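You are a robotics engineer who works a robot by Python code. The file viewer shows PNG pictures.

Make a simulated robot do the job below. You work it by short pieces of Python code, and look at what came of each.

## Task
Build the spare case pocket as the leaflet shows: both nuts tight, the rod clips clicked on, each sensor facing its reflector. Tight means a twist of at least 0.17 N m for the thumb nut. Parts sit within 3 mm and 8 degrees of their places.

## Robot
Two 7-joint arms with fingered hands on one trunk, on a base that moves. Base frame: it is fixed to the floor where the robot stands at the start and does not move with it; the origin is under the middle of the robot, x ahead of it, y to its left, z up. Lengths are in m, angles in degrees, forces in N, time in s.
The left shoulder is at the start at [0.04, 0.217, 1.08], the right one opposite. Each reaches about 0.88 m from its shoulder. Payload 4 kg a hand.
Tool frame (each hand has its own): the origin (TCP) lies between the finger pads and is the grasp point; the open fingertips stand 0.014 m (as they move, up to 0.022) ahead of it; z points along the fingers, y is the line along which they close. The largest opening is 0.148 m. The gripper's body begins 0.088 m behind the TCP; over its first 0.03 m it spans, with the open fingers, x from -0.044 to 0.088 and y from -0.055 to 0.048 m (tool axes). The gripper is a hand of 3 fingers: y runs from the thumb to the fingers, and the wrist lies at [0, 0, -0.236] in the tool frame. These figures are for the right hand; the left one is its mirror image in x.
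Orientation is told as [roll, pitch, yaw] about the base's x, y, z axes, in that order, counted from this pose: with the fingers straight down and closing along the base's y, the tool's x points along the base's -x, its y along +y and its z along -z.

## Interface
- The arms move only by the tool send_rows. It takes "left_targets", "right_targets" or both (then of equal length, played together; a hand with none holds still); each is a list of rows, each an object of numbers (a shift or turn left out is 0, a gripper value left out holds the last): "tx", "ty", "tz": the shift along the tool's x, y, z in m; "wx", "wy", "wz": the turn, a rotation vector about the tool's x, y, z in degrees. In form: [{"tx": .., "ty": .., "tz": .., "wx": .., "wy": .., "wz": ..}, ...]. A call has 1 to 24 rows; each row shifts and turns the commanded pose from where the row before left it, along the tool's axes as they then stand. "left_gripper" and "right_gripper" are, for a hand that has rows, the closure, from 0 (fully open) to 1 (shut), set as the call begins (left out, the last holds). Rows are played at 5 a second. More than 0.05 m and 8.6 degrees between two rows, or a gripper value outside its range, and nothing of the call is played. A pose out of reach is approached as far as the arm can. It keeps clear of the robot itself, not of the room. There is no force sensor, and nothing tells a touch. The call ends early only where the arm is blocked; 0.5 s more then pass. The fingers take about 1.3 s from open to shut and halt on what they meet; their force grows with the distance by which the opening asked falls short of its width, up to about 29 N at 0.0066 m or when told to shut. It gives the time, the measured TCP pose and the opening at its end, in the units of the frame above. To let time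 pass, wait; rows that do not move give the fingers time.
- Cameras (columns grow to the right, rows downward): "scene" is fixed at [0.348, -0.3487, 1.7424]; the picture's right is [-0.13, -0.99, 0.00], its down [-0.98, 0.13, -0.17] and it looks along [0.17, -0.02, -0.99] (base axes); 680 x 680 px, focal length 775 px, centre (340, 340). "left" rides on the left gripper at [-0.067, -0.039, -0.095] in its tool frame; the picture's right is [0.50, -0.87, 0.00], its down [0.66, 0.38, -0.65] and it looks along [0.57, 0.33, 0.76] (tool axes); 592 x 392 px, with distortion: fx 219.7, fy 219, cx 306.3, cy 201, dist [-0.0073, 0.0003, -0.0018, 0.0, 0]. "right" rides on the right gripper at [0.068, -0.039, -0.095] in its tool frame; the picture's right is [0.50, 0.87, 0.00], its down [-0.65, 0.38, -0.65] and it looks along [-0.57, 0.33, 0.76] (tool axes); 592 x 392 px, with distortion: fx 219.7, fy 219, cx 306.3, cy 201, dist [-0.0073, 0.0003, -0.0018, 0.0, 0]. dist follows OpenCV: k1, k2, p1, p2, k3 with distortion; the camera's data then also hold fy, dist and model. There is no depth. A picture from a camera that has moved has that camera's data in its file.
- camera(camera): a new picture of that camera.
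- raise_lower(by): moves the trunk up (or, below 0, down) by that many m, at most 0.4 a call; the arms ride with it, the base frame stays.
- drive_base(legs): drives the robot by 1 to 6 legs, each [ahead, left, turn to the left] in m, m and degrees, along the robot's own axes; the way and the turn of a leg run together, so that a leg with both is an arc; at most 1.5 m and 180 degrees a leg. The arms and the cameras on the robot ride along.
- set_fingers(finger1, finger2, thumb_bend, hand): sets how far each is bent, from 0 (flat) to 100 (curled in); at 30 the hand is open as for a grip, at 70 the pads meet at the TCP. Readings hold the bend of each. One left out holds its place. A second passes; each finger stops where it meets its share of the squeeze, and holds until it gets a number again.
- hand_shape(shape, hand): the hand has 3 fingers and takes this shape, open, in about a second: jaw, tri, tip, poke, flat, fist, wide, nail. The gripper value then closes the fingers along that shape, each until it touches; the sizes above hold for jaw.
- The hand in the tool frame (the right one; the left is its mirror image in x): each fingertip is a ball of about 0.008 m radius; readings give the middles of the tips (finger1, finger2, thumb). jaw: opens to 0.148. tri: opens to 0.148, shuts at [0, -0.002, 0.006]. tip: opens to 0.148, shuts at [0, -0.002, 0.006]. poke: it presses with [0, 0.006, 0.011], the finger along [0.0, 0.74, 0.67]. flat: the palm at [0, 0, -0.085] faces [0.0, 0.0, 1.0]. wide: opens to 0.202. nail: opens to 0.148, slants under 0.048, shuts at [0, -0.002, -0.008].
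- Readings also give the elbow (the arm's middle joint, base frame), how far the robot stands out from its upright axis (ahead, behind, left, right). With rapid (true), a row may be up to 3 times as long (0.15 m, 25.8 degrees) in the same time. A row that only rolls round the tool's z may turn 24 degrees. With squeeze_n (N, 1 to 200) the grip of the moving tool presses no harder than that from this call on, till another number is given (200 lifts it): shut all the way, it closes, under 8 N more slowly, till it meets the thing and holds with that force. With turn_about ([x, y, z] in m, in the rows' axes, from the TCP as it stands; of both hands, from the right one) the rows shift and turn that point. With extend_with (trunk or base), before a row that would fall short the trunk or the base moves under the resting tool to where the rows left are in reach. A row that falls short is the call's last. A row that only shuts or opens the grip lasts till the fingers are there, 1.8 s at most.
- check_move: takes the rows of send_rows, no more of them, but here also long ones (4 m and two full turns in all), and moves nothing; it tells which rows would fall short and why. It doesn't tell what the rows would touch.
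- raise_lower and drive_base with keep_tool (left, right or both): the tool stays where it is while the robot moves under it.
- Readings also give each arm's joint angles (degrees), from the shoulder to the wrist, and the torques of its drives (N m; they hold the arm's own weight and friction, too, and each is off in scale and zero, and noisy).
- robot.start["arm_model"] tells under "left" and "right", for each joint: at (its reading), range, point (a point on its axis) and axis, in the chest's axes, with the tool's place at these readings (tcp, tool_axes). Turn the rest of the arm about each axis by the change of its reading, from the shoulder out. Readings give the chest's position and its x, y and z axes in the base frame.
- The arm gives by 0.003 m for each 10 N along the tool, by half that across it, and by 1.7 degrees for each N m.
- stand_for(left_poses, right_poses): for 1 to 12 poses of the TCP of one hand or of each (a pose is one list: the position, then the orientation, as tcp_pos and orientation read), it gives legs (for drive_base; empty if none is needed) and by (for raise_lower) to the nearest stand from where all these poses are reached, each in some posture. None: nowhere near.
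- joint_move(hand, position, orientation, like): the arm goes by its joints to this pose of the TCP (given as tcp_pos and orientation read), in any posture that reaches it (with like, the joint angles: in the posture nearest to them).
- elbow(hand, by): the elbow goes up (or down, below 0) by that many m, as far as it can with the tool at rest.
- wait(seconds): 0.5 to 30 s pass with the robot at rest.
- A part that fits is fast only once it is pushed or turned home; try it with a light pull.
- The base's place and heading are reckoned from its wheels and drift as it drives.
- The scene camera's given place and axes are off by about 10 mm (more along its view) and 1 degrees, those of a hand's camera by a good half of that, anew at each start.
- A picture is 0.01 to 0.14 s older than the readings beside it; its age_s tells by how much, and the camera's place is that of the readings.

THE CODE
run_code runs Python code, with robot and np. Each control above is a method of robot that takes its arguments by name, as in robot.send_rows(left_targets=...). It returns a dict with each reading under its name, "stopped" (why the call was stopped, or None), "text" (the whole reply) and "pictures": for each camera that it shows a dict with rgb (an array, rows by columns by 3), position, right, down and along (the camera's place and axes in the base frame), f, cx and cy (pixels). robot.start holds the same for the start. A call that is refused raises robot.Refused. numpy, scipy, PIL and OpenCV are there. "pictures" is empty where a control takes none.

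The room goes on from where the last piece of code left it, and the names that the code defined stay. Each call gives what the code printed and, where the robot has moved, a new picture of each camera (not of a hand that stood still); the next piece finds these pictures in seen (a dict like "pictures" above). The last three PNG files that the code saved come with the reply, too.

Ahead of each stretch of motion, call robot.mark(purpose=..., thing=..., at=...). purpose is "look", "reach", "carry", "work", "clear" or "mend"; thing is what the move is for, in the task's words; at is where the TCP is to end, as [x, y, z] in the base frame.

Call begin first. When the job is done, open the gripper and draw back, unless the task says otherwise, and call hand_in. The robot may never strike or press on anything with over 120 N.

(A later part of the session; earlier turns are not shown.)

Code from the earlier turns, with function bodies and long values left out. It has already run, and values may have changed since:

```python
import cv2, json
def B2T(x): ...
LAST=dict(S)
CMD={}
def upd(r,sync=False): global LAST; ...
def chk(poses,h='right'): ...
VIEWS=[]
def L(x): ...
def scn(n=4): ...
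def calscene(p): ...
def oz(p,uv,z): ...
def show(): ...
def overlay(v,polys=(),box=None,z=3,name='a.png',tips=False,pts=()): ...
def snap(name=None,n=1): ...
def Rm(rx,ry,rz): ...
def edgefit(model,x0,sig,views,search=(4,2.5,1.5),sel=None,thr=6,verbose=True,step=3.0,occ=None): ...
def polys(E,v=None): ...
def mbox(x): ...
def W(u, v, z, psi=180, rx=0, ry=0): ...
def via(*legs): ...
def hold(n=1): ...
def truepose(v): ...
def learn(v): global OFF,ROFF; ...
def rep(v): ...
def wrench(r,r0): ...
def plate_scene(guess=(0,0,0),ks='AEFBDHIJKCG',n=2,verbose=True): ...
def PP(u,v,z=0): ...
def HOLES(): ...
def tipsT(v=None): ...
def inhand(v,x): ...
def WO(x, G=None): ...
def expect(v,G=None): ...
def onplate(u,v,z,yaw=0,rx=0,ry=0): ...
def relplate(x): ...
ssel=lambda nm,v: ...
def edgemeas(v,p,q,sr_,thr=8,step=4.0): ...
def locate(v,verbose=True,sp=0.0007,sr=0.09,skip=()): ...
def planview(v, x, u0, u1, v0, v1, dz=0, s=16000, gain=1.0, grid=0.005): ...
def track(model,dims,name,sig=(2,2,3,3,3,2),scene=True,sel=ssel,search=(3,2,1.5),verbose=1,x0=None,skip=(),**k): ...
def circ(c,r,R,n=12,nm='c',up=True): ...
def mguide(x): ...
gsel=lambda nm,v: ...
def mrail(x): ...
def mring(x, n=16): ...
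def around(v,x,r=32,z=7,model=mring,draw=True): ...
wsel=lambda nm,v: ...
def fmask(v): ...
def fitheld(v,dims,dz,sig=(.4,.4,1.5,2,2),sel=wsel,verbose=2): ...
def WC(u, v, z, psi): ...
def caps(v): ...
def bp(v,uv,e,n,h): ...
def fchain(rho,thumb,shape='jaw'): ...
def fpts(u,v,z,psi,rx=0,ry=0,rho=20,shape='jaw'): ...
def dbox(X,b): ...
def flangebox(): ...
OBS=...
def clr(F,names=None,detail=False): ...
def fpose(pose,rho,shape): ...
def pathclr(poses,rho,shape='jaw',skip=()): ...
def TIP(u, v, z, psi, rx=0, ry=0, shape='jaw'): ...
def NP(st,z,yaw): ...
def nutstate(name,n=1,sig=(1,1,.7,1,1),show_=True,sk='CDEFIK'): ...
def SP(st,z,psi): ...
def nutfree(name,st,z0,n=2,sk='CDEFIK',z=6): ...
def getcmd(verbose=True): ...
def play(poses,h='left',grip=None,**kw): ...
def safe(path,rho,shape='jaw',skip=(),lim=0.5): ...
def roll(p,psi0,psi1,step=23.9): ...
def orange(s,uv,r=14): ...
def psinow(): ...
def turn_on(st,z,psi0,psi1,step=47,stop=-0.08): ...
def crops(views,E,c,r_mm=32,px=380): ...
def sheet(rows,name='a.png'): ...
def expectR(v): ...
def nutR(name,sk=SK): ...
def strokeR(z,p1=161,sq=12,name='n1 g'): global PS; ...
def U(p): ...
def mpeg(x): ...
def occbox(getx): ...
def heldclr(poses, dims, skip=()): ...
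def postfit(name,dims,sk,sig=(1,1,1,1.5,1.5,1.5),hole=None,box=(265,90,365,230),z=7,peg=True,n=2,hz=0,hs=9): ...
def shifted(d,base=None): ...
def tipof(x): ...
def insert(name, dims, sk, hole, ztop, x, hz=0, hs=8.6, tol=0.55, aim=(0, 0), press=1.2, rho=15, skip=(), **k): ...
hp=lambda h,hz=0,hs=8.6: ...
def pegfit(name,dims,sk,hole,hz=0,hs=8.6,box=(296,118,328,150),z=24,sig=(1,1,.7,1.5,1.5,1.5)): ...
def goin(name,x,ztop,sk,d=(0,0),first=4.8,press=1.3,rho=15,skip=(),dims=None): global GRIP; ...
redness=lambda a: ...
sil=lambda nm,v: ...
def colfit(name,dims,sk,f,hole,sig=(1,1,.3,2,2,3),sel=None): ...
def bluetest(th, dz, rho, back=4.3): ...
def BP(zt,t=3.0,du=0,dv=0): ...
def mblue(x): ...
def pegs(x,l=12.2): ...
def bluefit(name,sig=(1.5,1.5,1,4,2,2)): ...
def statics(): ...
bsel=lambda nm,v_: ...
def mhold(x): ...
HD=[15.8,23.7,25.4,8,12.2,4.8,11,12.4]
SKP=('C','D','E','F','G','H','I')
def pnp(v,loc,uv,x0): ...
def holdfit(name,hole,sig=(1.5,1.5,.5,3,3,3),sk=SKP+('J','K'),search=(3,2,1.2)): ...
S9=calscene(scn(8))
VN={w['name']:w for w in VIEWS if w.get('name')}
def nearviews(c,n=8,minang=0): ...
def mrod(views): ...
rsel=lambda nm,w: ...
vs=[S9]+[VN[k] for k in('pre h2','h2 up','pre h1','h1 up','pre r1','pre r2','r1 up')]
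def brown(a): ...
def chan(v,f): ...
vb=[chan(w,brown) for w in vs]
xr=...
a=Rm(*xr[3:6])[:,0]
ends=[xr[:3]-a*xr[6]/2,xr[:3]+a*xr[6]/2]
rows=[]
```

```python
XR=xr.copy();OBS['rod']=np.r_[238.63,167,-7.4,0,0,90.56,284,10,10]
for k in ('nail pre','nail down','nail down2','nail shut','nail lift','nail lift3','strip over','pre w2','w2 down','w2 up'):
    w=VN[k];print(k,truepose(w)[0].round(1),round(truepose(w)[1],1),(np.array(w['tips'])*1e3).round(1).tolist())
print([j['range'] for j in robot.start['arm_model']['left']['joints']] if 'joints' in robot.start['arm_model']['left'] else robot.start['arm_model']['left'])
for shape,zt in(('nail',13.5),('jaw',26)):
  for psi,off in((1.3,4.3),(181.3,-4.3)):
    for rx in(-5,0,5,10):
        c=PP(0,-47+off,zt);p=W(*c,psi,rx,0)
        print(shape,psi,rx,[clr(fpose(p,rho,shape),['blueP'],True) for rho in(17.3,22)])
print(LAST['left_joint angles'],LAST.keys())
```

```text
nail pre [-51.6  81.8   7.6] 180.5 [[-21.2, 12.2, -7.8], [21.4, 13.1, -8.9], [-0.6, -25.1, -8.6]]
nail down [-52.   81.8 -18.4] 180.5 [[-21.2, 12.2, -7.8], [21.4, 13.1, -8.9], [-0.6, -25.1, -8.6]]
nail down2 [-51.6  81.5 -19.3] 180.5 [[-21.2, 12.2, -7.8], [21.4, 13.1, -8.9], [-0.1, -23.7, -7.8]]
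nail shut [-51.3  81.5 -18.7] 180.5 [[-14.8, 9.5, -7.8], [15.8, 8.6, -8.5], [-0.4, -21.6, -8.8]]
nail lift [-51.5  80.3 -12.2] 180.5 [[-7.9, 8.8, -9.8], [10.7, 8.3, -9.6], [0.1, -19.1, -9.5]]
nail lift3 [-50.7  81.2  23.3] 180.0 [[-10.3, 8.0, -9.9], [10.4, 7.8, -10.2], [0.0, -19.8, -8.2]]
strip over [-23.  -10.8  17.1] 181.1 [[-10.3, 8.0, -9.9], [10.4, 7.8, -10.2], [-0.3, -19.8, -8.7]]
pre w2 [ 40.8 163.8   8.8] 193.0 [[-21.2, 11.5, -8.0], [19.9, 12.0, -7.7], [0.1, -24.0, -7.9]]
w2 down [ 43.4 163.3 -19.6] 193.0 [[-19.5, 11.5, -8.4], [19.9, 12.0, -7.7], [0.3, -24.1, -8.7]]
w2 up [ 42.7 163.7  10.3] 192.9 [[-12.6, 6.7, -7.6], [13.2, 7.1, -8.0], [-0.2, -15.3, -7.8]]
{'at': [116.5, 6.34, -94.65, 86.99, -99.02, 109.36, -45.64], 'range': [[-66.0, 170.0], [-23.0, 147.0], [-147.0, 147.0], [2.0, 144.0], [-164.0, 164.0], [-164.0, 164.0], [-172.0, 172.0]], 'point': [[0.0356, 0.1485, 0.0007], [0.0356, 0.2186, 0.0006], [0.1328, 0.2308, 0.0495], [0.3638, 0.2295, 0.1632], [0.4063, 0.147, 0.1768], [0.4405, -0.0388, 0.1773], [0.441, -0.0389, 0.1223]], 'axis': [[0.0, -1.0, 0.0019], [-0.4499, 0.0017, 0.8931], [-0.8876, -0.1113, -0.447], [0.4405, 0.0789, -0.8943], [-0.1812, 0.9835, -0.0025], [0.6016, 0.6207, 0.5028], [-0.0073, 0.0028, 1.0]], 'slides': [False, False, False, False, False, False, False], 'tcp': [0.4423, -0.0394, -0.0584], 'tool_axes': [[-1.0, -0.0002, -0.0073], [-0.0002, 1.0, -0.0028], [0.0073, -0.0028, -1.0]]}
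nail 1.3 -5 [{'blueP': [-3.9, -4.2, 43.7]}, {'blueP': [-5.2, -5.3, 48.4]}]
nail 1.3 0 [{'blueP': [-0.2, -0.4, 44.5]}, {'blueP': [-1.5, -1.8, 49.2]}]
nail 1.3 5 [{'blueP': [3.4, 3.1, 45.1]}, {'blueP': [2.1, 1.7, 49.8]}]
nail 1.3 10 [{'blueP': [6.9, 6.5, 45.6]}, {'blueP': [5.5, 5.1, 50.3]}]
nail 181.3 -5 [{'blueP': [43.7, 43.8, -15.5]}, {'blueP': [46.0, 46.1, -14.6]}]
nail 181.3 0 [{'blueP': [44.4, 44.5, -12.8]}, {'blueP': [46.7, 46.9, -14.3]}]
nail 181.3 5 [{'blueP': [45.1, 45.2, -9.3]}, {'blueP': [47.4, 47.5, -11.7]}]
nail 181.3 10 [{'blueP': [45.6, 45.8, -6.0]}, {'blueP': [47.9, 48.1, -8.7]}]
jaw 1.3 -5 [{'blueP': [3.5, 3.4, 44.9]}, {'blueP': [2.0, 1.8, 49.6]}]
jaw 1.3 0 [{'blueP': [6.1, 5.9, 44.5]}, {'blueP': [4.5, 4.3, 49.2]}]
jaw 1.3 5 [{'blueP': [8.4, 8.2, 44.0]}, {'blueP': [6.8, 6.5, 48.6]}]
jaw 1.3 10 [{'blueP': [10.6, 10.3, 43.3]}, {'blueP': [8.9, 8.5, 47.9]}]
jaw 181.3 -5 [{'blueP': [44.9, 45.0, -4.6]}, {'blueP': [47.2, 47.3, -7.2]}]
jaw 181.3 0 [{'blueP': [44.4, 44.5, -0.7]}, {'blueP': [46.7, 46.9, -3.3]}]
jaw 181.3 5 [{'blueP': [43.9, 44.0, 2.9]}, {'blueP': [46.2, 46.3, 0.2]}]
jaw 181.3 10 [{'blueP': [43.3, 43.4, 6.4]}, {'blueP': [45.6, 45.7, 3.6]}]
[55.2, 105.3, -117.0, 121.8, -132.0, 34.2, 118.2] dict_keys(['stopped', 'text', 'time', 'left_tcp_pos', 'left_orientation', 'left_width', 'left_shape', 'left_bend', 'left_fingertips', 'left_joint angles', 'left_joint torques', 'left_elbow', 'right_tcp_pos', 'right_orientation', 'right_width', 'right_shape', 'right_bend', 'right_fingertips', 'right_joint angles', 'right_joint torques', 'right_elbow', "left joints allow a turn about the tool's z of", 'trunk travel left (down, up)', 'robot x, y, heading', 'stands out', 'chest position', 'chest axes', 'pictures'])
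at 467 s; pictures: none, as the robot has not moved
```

```python
print(LAST['trunk travel left (down, up)'],LAST['chest position'])
for shape,zt in (('nail',-19),('jaw',-4)):
  for psi,off in((90.56,-4.3),(270.56,4.3)):
    for dv in(0,-5,-10,-15):
        p=W(238.63+off,167+dv,zt,psi)
        print(shape,psi,dv,[{k:min(a) for k,a in clr(fpose(p,rho,shape),['s1','s2','w1','w2','pusher'],True).items() if min(a)<12} for rho in(17.3,24)])
print(VN['nail pre'].keys())
```

```text
[-0.374, 0.131] [-0.0011, -0.2934, 1.1997]
nail 90.56 0 [{'s1': -4.2, 'w1': 10.5}, {'s1': -7.2, 'w1': 6.6}]
nail 90.56 -5 [{'s1': -0.0, 'w1': 8.6}, {'s1': -2.9, 'w1': 5.3}]
nail 90.56 -10 [{'s1': 4.1, 'w1': 7.7}, {'s1': 1.4, 'w1': 5.1}]
nail 90.56 -15 [{'s1': 8.3, 'w1': 7.7}, {'s1': 5.7, 'w1': 5.1}]
nail 270.56 0 [{'s2': -4.0, 'w2': 4.5}, {'s2': -7.0, 'w2': 0.4}]
nail 270.56 -5 [{'s2': 0.2, 'w2': 0.4}, {'s2': -2.7, 'w2': -3.1}]
nail 270.56 -10 [{'s2': 4.4, 'w2': -3.6}, {'s2': 1.6, 'w2': -4.9}]
nail 270.56 -15 [{'s2': 8.6, 'w2': -5.4}, {'s2': 5.9, 'w2': -6.6}]
jaw 90.56 0 [{'s1': 7.4}, {'s1': 3.3}]
jaw 90.56 -5 [{'s1': 11.8}, {'s1': 7.8}]
jaw 90.56 -10 [{}, {}]
jaw 90.56 -15 [{}, {'w1': 11.6}]
jaw 270.56 0 [{'s2': 7.2}, {'s2': 3.3, 'w2': 9.7}]
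jaw 270.56 -5 [{'s2': 11.6, 'w2': 9.5}, {'s2': 7.9, 'w2': 6.1}]
jaw 270.56 -10 [{'w2': 6.2}, {'w2': 2.6}]
jaw 270.56 -15 [{'w2': 3.1}, {'w2': -0.8}]
dict_keys(['position', 'right', 'down', 'along', 'f', 'cx', 'cy', 'fy', 'dist', 'model', 'age_s', 'rgb', 'tcp', 'cmd', 'name', 'tips', 'q', 'chest', 'pos0', 'R0', 'read', 'd', 'true', 'obs', 'fm'])
at 467 s; pictures: none, as the robot has not moved
```

```python
print(clr(fpose(CMD['left'],24,'jaw'),['plate','hJ','strip','nutL'],True))
robot.mark(purpose='clear',thing='left rod holder',at=L(shifted([0,0,85])[0]))
play(hold(2),grip=0.78);show()
r=upd(robot.raise_lower(by=0.085));print(r['chest position'],r['left_tcp_pos'])
CMD['left']=getcmd()
v=locate(snap('h2 left',2),skip=SKP+('J','K'));rep(v)
print({k:min(a) for k,a in clr(fpose(CMD['left'],82,'nail'),None,True).items() if min(a)<50})
xj=edgefit(mhold,np.r_[onplate(-140,-47,25.6,180),HD],[1,1,1,1,1,3]+[0]*8,[v,S9][:1],search=(2,1.2),step=1.0,thr=4);print(relplate(xj))
S10=calscene(scn(4));S10['name']='sc10'
sheet([crops([v,S10],None,PP(-140,-47,15),26,500)+crops([S10],None,PP(140,-47,15),26,500),crops([v,S10],mhold(xj),PP(-140,-47,15),26,500)+crops([S10],mhold(np.r_[onplate(140,-47,25.6),HD]),PP(140,-47,15),26,500)])
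```

```text
{'plate': [13.8, 11.5, 7.6], 'strip': [76.8, 38.0, 48.1], 'nutL': [105.6, 35.4, 96.0], 'hJ': [12.8, 2.9, 6.4]}
shape jaw w 0.0327 bend [62.0, 62.0, 61.0] tips [[-19.7, 11.7, 6.5], [20.4, 11.8, 5.4], [0.2, -24.5, 6.2]]
[-0.0005, -0.2938, 1.2907] [0.4811, -0.0966, 0.8445]
12 cmd-meas [-0.83 -1.1   1.04] [ 0.18  0.06 -0.17] rms 0.9
h2 left {'t2': 0.07, 't5': 0.21, 't9': 0.22} eF(31)-0.02 eR(9)-0.07 eB(22)1.34 eL(31)-0.00 d [0.58 0.73 0.05] sd [0.12 0.17 0.34]
true [-138.8   -75.28  108.67] psi 247.86 tilt [ 2.59 -5.53] true-cmd [ 0.35  1.88 -0.93] [-0.19 -0.02  0.24]
{}
fit [-138.44  -66.65   25.71   -0.06   -0.5   180.76   15.8    23.7    25.4     8.     12.2     4.8    11.     12.4 ] sd [0.17 0.16 0.45 0.35 0.34 0.29 0.   0.   0.   0.   0.   0.   0.   0.  ]
[-139.94  -47.11   25.71   -0.06   -0.5   179.45]
at 471 s; pictures: scene, right, left, a.png
```

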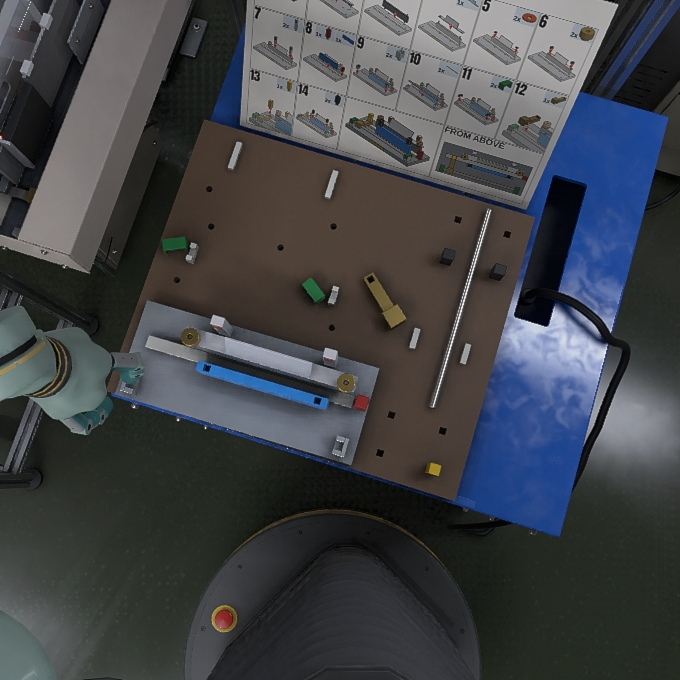

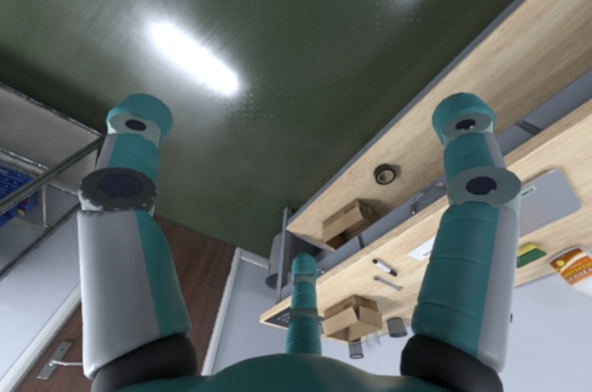

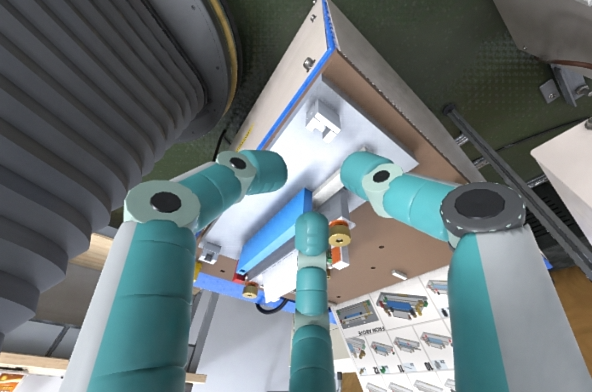

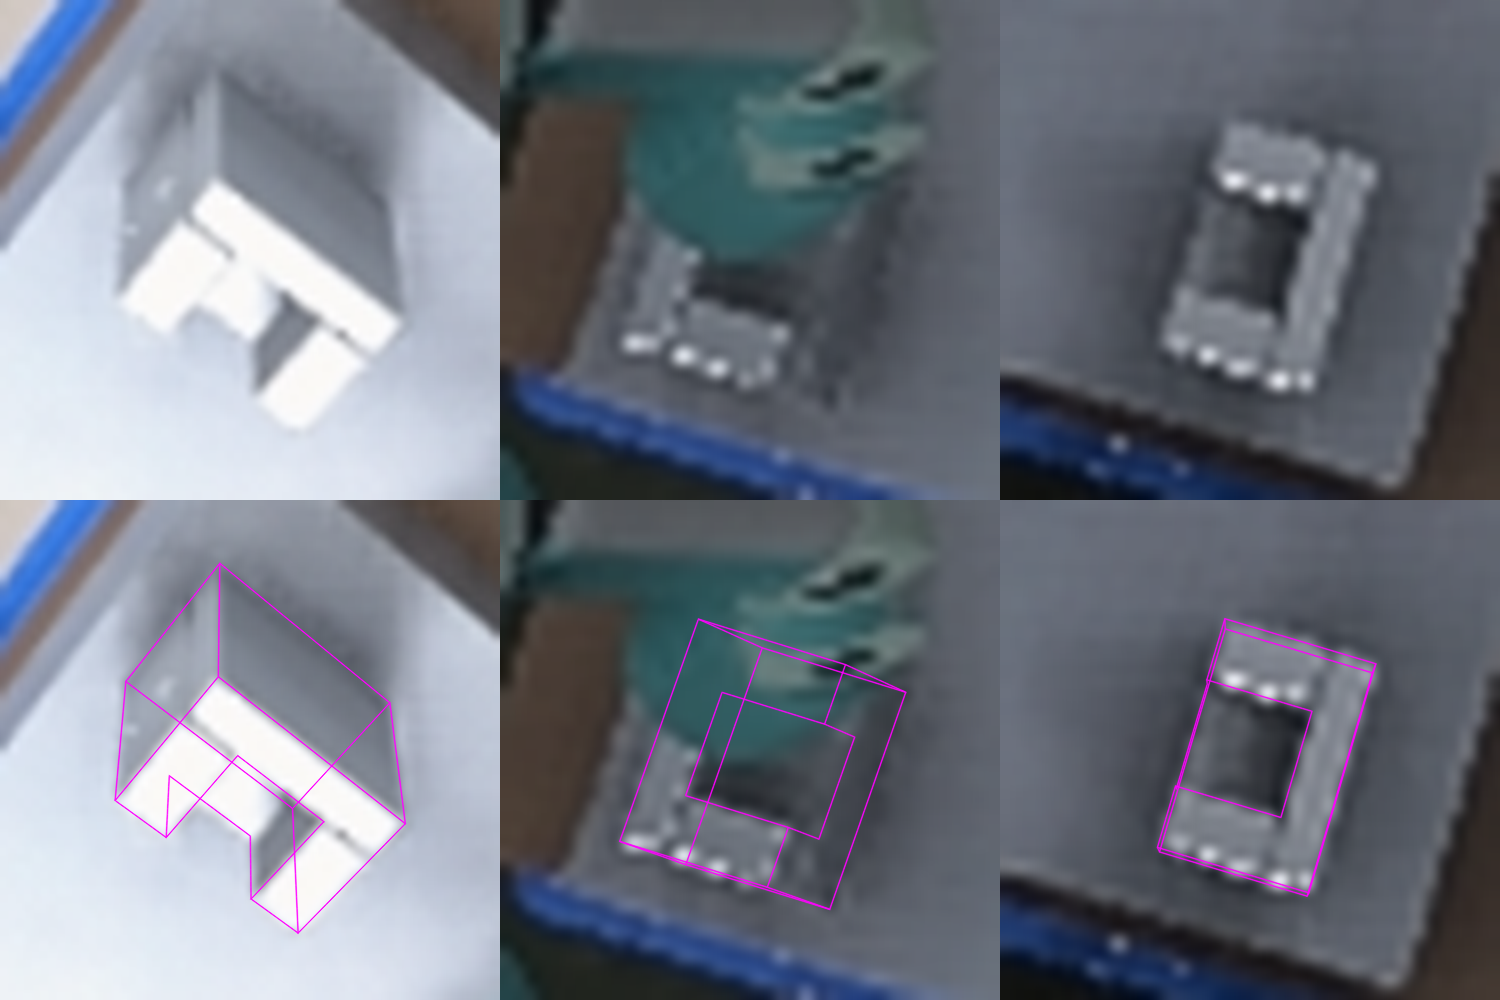

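```python
OFF=np.array([0.8,1.0,-1.0]);ROFF=np.array([0.,0,0])
gx=238.63+0.1-4.0;gv=157
pre=W(gx,gv,12,90.56)
path=via((W(-40,-10,112,200),40),(W(90,75,105,145),40),(W(205,143,62,100),35),(W(gx,gv,32,90.56),20),(pre,10))
print(len(path));print(pathclr(path,22,'nail'));print(pathclr(path[:6],82,'nail'));t=chk(path[:24],'left');print(t[:200])
assert t.startswith('every row')
robot.mark(purpose='reach',thing='rod',at=L(W(gx,gv,-19,90.56)[0]))
upd(robot.hand_shape(shape='nail',hand='left'))
play(path,grip=0.80,squeeze_n=12);show()
v=locate(snap('pre rod',2),skip=SKP+('J','K'));rep(v)
sheet([[overlay(v,polys(mrod([v])(XR)),z=2.5,name=None)]])
```

```text
24
{'flange': 22.6, 's1': 18.5, 'rod': 21.2}
{}
every row is in reach
left fingertips at the last pose, as now bent (base frame): [[0.557, -0.53, 0.743], [0.519, -0.513, 0.743], [0.523, -0.554, 0.743]]
shape nail w 0.029 bend [67.0, 67.0, 55.0] tips [[-18.9, 11.6, -7.7], [18.3, 11.0, -7.6], [-0.1, -23.4, -7.1]]
pre rod {'t2': 0.17, 't3': 0.07, 't7': 0.47, 't8': 0.43, 't10': 0.48} eR(13)0.02 eB(21)0.02 d [0.62 0.73 0.6 ] sd [0.19 0.24 0.21]
true [235.76 156.78  12.39] psi 90.62 tilt [-0.02 -0.08] true-cmd [ 1.83  0.78 -0.61] [-0.02 -0.08  0.06]
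at 477 s; pictures: scene, left, a.png
```

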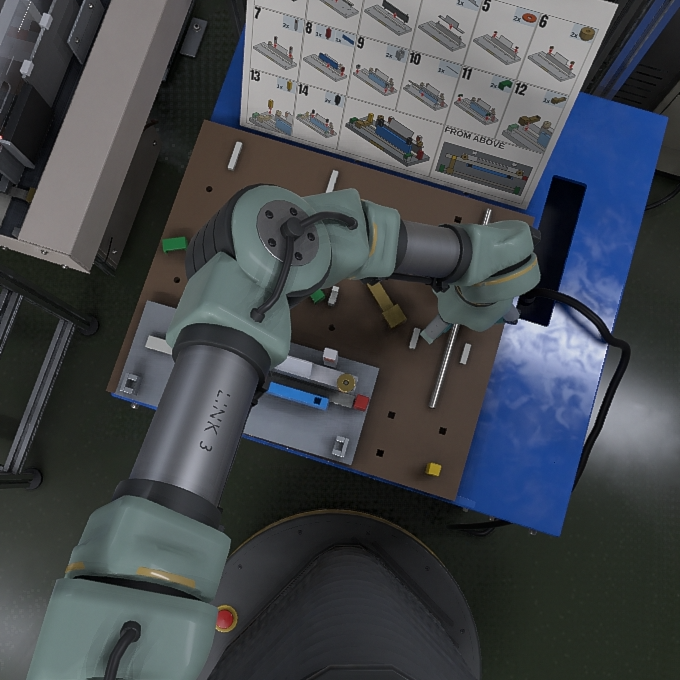

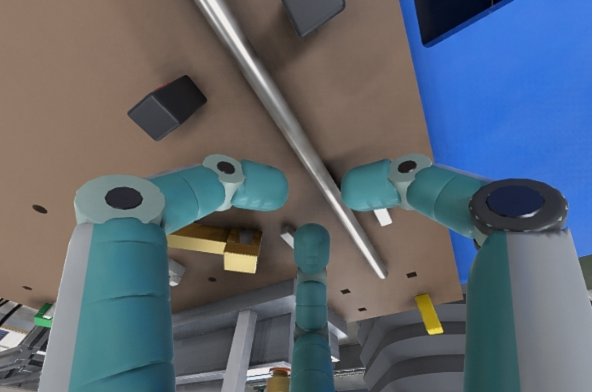

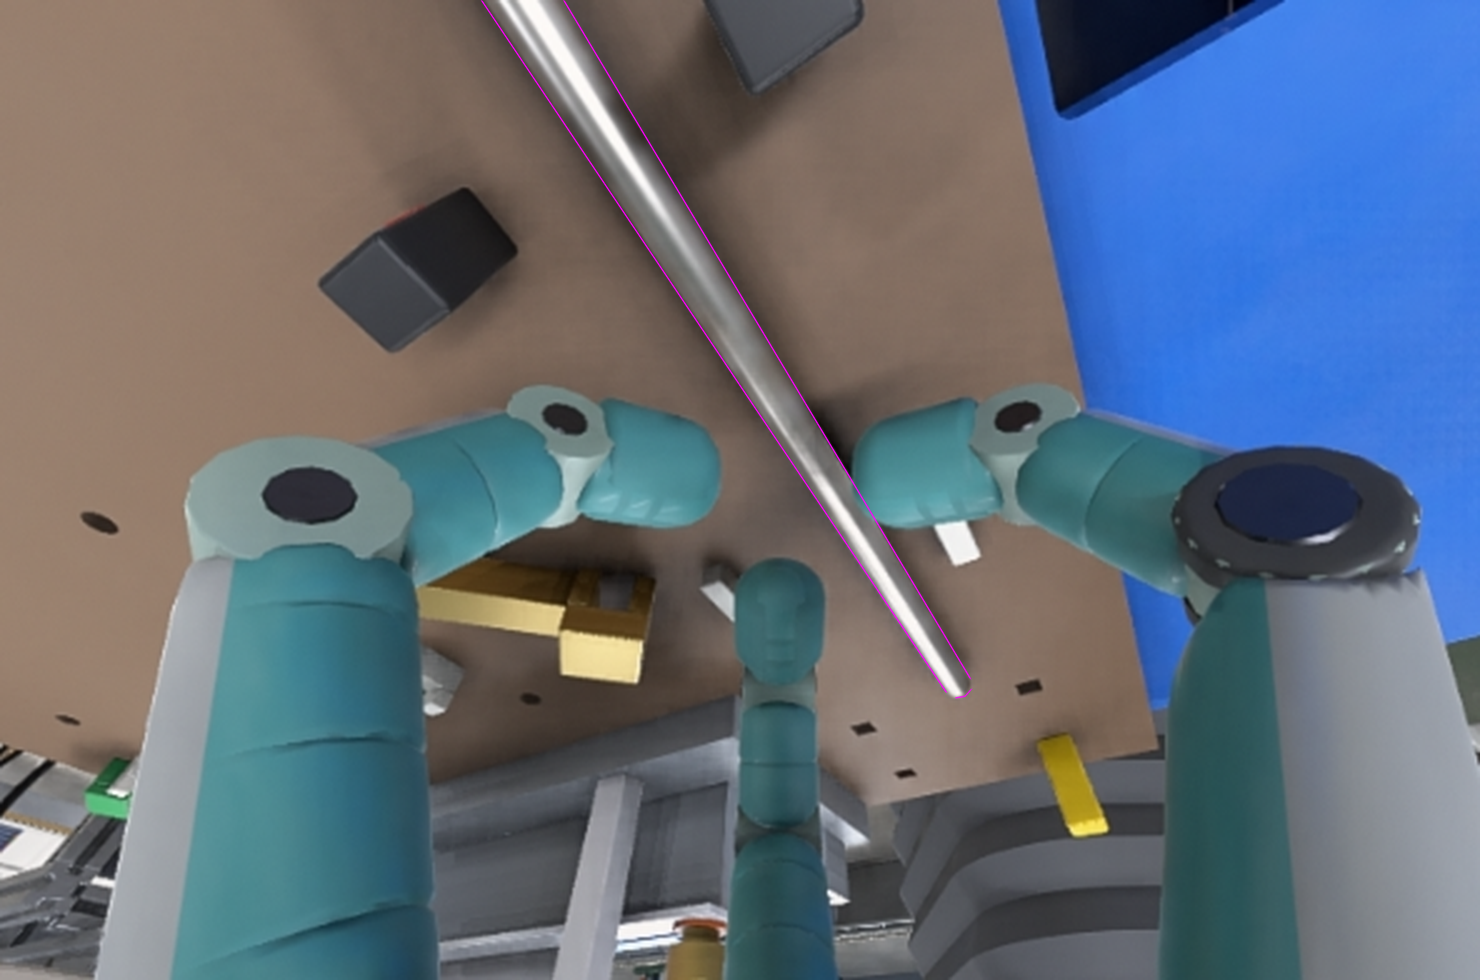

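```python
learn(v);ROFF*=0
g=W(gx,gv,-20.3,90.56)
play(safe(via((W(gx,gv,-10,90.56),11),(g,5)),22.3,'nail',skip=('rod',)))
T0=LAST['left_joint torques']
play(hold(1),grip=1.0,squeeze_n=12);show()
v0=locate(snap('rod grip',2),skip=SKP+('J','K'));rep(v0)
OBS.pop('rod')
robot.mark(purpose='carry',thing='rod',at=L(W(*PP(-10,-43,14),1.3)[0]))
play(via((shifted([0,0,16]),8)));show()
v=locate(snap('rod up',2),skip=SKP+('J','K'));rep(v)
sheet([[overlay(w,polys(mrod([w])(XR+np.r_[truepose(w)[0]-truepose(v0)[0],np.zeros(5)])),box=(170,0,450,340),z=2.8,name=None) for w in(v0,v)]])
```

```text
clear {'s1': 1.5, 'w1': 5.8} rows 6 ['every row is in reach']
shape nail w 0.0161 bend [72.0, 72.0, 59.0] tips [[-13.2, 8.1, -8.0], [13.6, 7.8, -8.6], [0.2, -15.3, -7.5]]
rod grip {'t3': 0.17, 't7': 0.66, 't9': 0.72, 't10': 0.56} eF(3)-0.01 eR(9)-0.02 eB(12)0.13 d [ 1.22  0.32 -1.27] sd [0.26 0.27 0.18]
true [234.82 157.95 -18.65] psi 90.63 tilt [ 0.09 -0.17] true-cmd [1.92 1.73 1.04] [ 0.09 -0.17  0.07]
shape nail w 0.0002 bend [74.0, 74.0, 62.0] tips [[-6.6, 2.7, -6.7], [6.5, 1.8, -6.4], [0.7, -11.2, -7.7]]
rod up {'t2': 0.3, 't3': 0.13, 't4': 1.24, 't7': 0.59, 't8': 0.33, 't9': 0.57, 't10': 0.56} eF(4)-0.17 eR(11)-0.06 eB(16)0.03 d [-0.2   0.04 -0.03] sd [0.19 0.21 0.17]
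true [233.67 157.85  -4.58] psi 90.64 tilt [-0.07  0.03] true-cmd [ 0.77  1.64 -0.89] [-0.07  0.03  0.08]
at 481 s; pictures: scene, left, a.png
```

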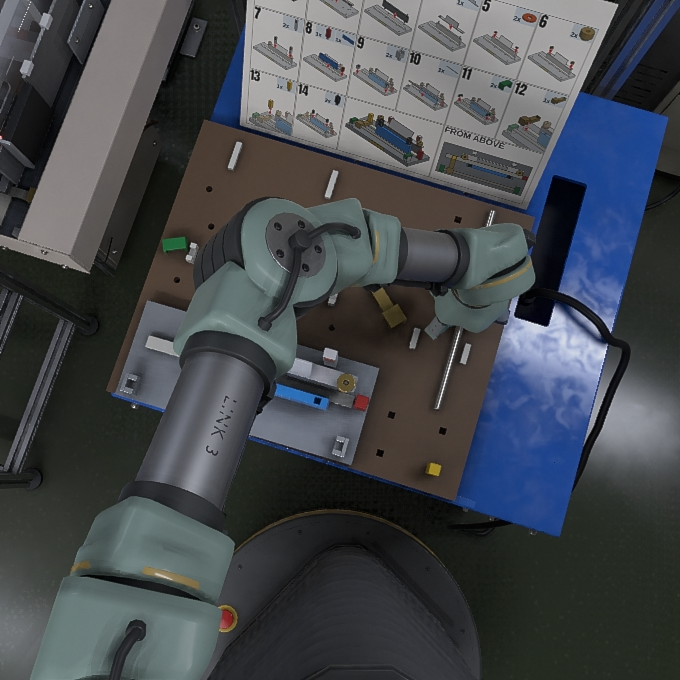

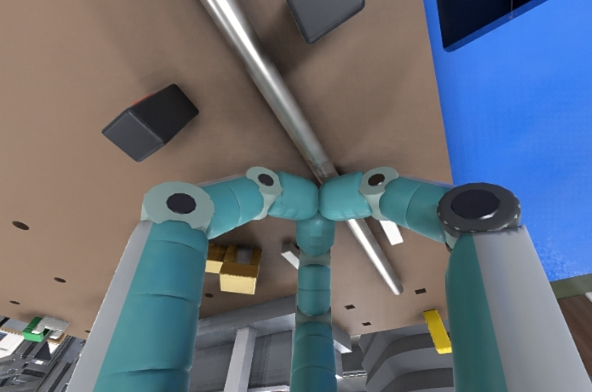

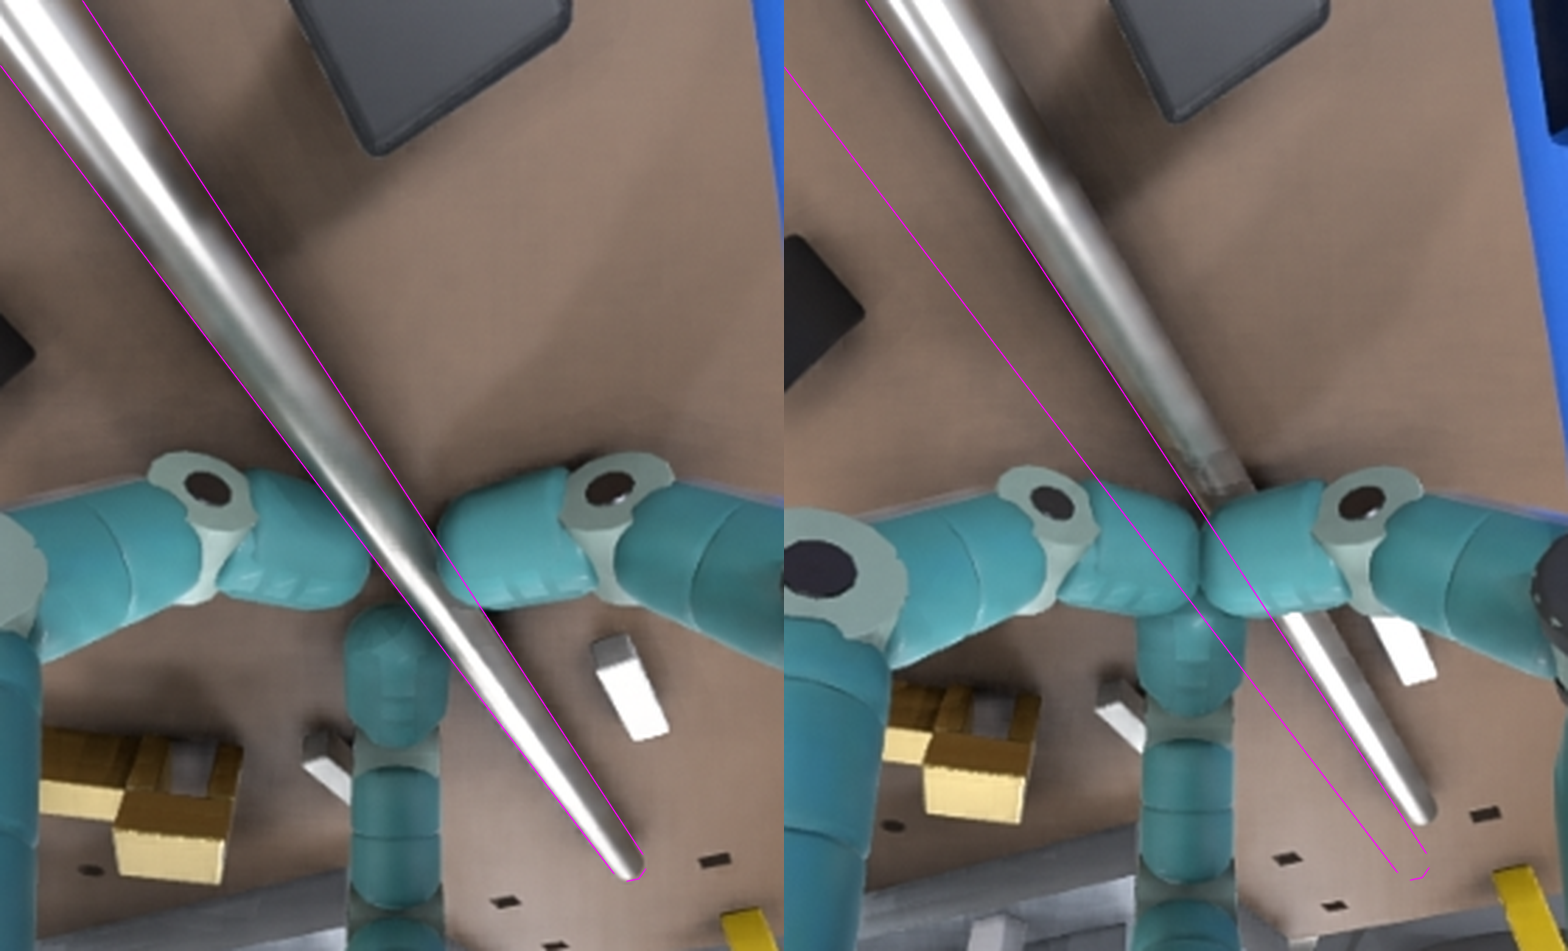

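```python
S11=calscene(scn(4));S11['name']='sc11'
vb=[chan(w,brown) for w in (S11,v)]
xr=edgefit(mrod(vb),[244.3,167,-12.45,0,0,90.56,283.1,5.14],[3,1,0,0,0,1.5,0,0],vb,search=(4,2.5,1.5,1.2),sel=rsel,step=3,verbose=1,thr=5)
vb=[chan(v0,brown)]
xg=edgefit(mrod(vb),XR,[2,0,1.5,0,1,1,0,0],vb,search=(3,1.5,1.2),sel=rsel,step=3,verbose=1,thr=5)
for k in('gripped','lifted','jaw','jaw2'):
    w=VN[k];print(k,truepose(w)[0].round(1),(np.array(w['tips'])*1e3).round(1).tolist())
print(wrench(LAST,T0))
sheet([[overlay(v0,box=(250,150,380,270),z=6.5,name=None),overlay(v0,box=(250,150,380,270),z=6.5,name=None,tips=True)]])
sheet([[overlay(v,polys(mrod([v])(xr)),box=(170,0,450,340),z=2.5,name=None),cv2.resize(overlay(S11,polys(mrod([S11])(xr)),box=(380,190,580,433),z=3.5,name=None),(700,850))]],'b.png')
```

```text
fit [244.33 166.98 -12.45   0.     0.    90.77 283.1    5.14] sd [0.04 0.12 0.   0.   0.   0.03 0.   0.  ]
fit [238.44 166.99 -12.43   0.    -0.05  90.51 283.11   5.14] sd [0.23 0.   0.55 0.   0.24 0.11 0.   0.  ]
gripped [-29.3  82.3  -2.4] [[-13.6, 8.3, 7.0], [16.9, 10.3, 6.5], [0.3, -20.7, 6.2]]
lifted [-28.   83.1  39. ] [[-4.8, 4.2, 7.4], [7.9, 3.6, 8.2], [-0.2, -8.1, 7.1]]
jaw [-26.9  90.5  27.9] [[-21.6, 13.0, 5.9], [20.8, 12.6, 5.4], [0.3, -24.8, 5.3]]
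jaw2 [-26.9  90.5  27.9] [[-21.6, 13.0, 5.9], [20.8, 12.6, 5.4], [0.3, -24.8, 5.3]]
(array([-4.4, -3. ,  9.3]), array([ 1.6 ,  2.75,  0.26,  0.84, -0.05,  0.2 , -0.02]))
at 481 s; pictures: a.png, b.png
```

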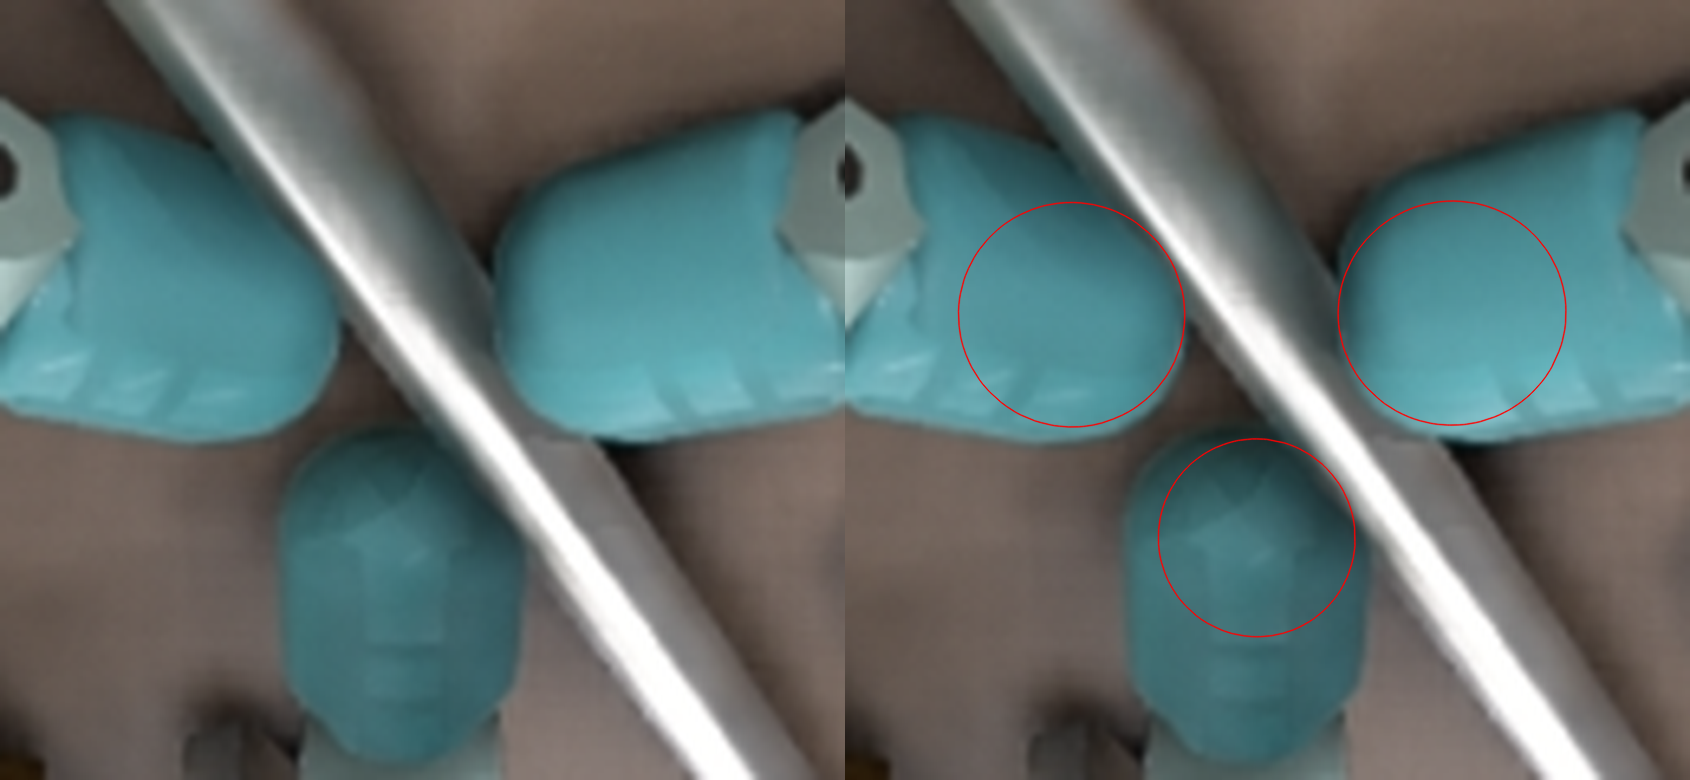

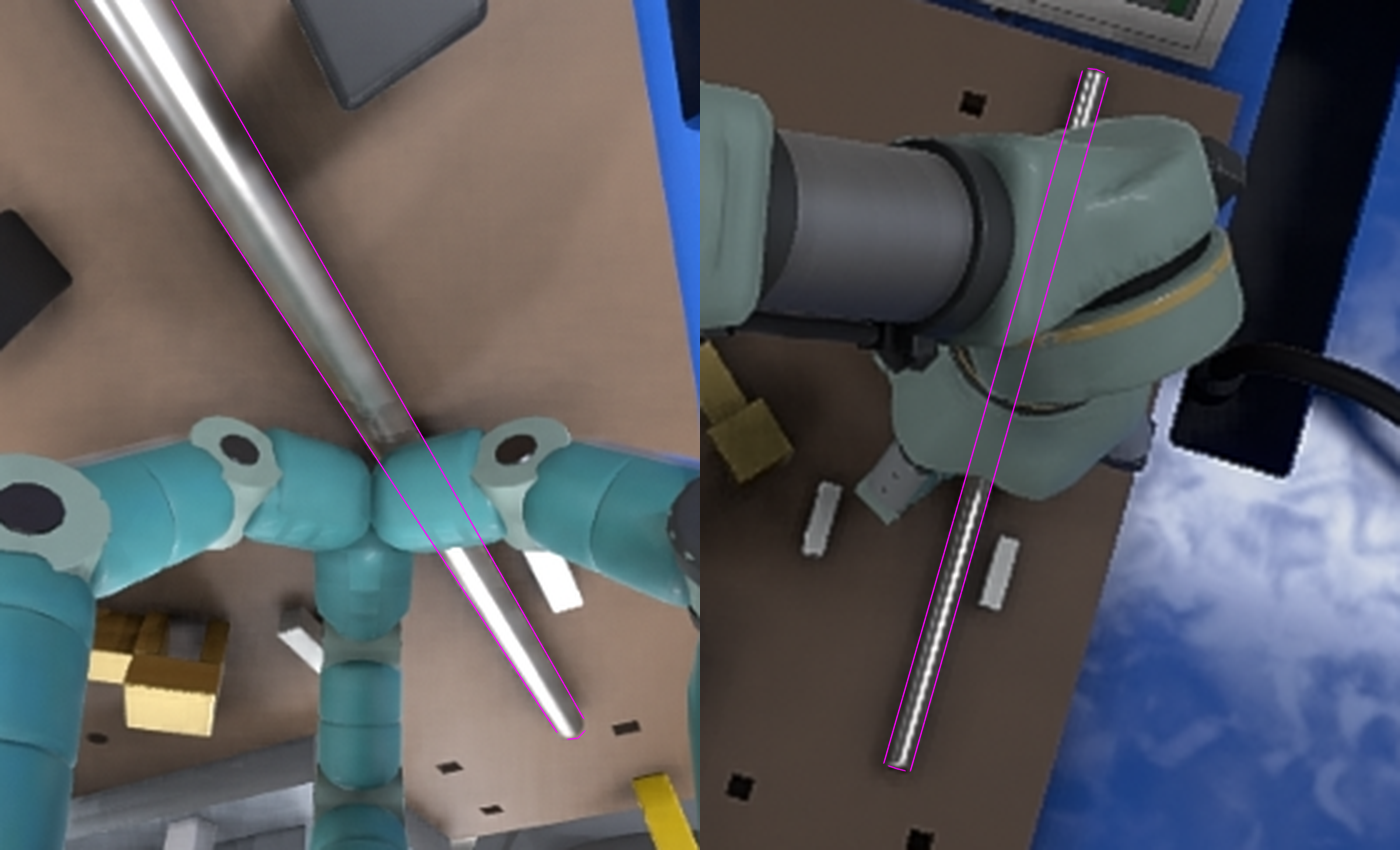

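```python
XR=xr.copy();OBS['rod']=np.r_[244.33,167,-7.4,0,0,90.77,284,10,10]
vb=[VN.get('pre rod') or [w for w in VIEWS if w.get('name')=='pre rod'][0],v,v0]
xs1=edgefit(mbox,OBS['s1'],[1,1,.5,0,0,3,.5,.5,0],vb[:2]+[S11,S9],search=(2.5,1.5),step=1.0,verbose=1,thr=4)
for dv in(0,-2,-4,-6):
    p=W(240.3,167+dv,-19,90.77)
    print(dv,[{k:min(a) for k,a in clr(fpose(p,rho,'nail'),['s1','s2','w1','w2','pusher'],True).items() if min(a)<12} for rho in(17.3,21,22.3)])
# true outline of finger 1 against the sensor, from the grip picture
sheet([[overlay(v0,polys(mbox(xs1)),box=(20,40,300,300),z=3,name=None),overlay(v,polys(mbox(xs1)),box=(20,40,300,300),z=3,name=None)]])
```

```text
fit [200.85 223.27  13.47   0.     0.     1.34  15.11  12.86  31.  ] sd [0.08 0.02 0.1  0.   0.   0.2  0.05 0.05 0.  ]
0 [{'s1': -2.8}, {'s1': -4.6}, {'s1': -5.2}]
-2 [{'s1': -1.6}, {'s1': -3.4}, {'s1': -3.9}]
-4 [{'s1': -0.1}, {'s1': -1.8}, {'s1': -2.5, 'w1': 11.8}]
-6 [{'s1': 1.5}, {'s1': -0.2}, {'s1': -0.9, 'w1': 11.6}]
at 481 s; pictures: a.png
```

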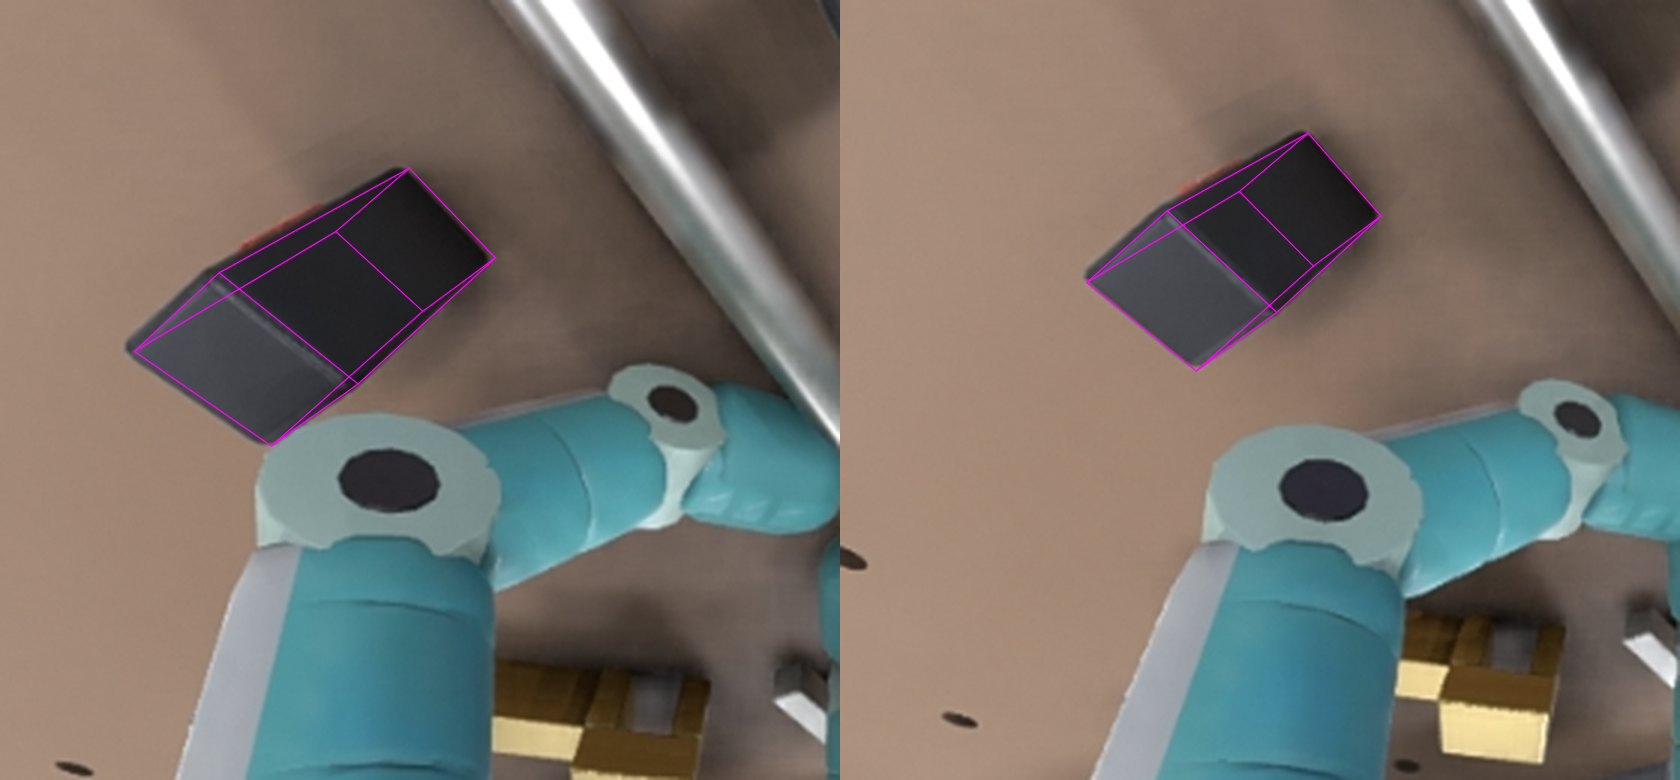

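```python
OFF=np.array([1.2,1.4,-0.8]);OBS['s1']=np.r_[200.85,223.3,13.5,0,0,1.3,16,13,31]
gx,gv=240.3,158.6
g=W(gx,gv,-20.6,90.77)
robot.mark(purpose='mend',thing='rod',at=L(g[0]))
path=safe(via((W(gx,gv,-4,90.77),3.5),(g,6)),21.3,'nail',skip=('rod',),lim=0)
play(path[:2],grip=0.82);show()
play(path[2:])
T0=LAST['left_joint torques']
play(hold(1),grip=1.0,squeeze_n=5);show()
v0=locate(snap('rod grip2',2),skip=SKP+('J','K'));rep(v0)
robot.mark(purpose='carry',thing='rod',at=L(W(*PP(-8,-43,14),1.3)[0]))
play(via((shifted([0,0,8]),8)));show()
v=locate(snap('rod up2',2),skip=SKP+('J','K'));rep(v)
sheet([[overlay(w,polys(mrod([w])(XR+np.r_[truepose(w)[0]-truepose(v0)[0],np.zeros(5)])),box=(170,0,450,340),z=2.8,name=None) for w in(v0,v)]])
```

```text
clear {'s1': 0.2, 'w1': 11.4} rows 5 ['every row is in reach']
shape nail w 0.0252 bend [68.0, 68.0, 56.0] tips [[-19.0, 9.8, -8.4], [17.9, 10.1, -7.4], [0.2, -21.8, -7.8]]
shape nail w 0.0135 bend [72.0, 72.0, 60.0] tips [[-12.5, 8.1, -8.1], [11.8, 7.8, -7.9], [0.1, -14.6, -8.4]]
rod grip2 {'t3': 0.02, 't7': 0.63, 't9': 0.84, 't10': 0.6} eF(3)-0.12 eR(9)0.01 eB(18)-0.03 d [ 0.77 -0.29  0.4 ] sd [0.25 0.28 0.23]
true [241.46 159.21 -18.6 ] psi 90.66 tilt [ 0.05 -0.15] true-cmd [2.36 2.01 1.2 ] [ 0.05 -0.15 -0.11]
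shape nail w 0.0077 bend [74.0, 74.0, 58.0] tips [[-7.2, 3.7, -8.0], [7.6, 4.5, -7.9], [0.0, -17.0, -8.2]]
rod up2 {'t7': 0.7, 't9': 0.58, 't10': 0.67} eF(3)-0.05 eR(9)-0.09 eB(16)0.03 d [-0.31 -0.85 -0.95] sd [0.26 0.3  0.23]
true [240.01 158.68 -14.81] psi 90.64 tilt [0.01 0.  ] true-cmd [ 0.91  1.48 -3.01] [ 0.01  0.   -0.13]
at 485 s; pictures: scene, left, a.png
```

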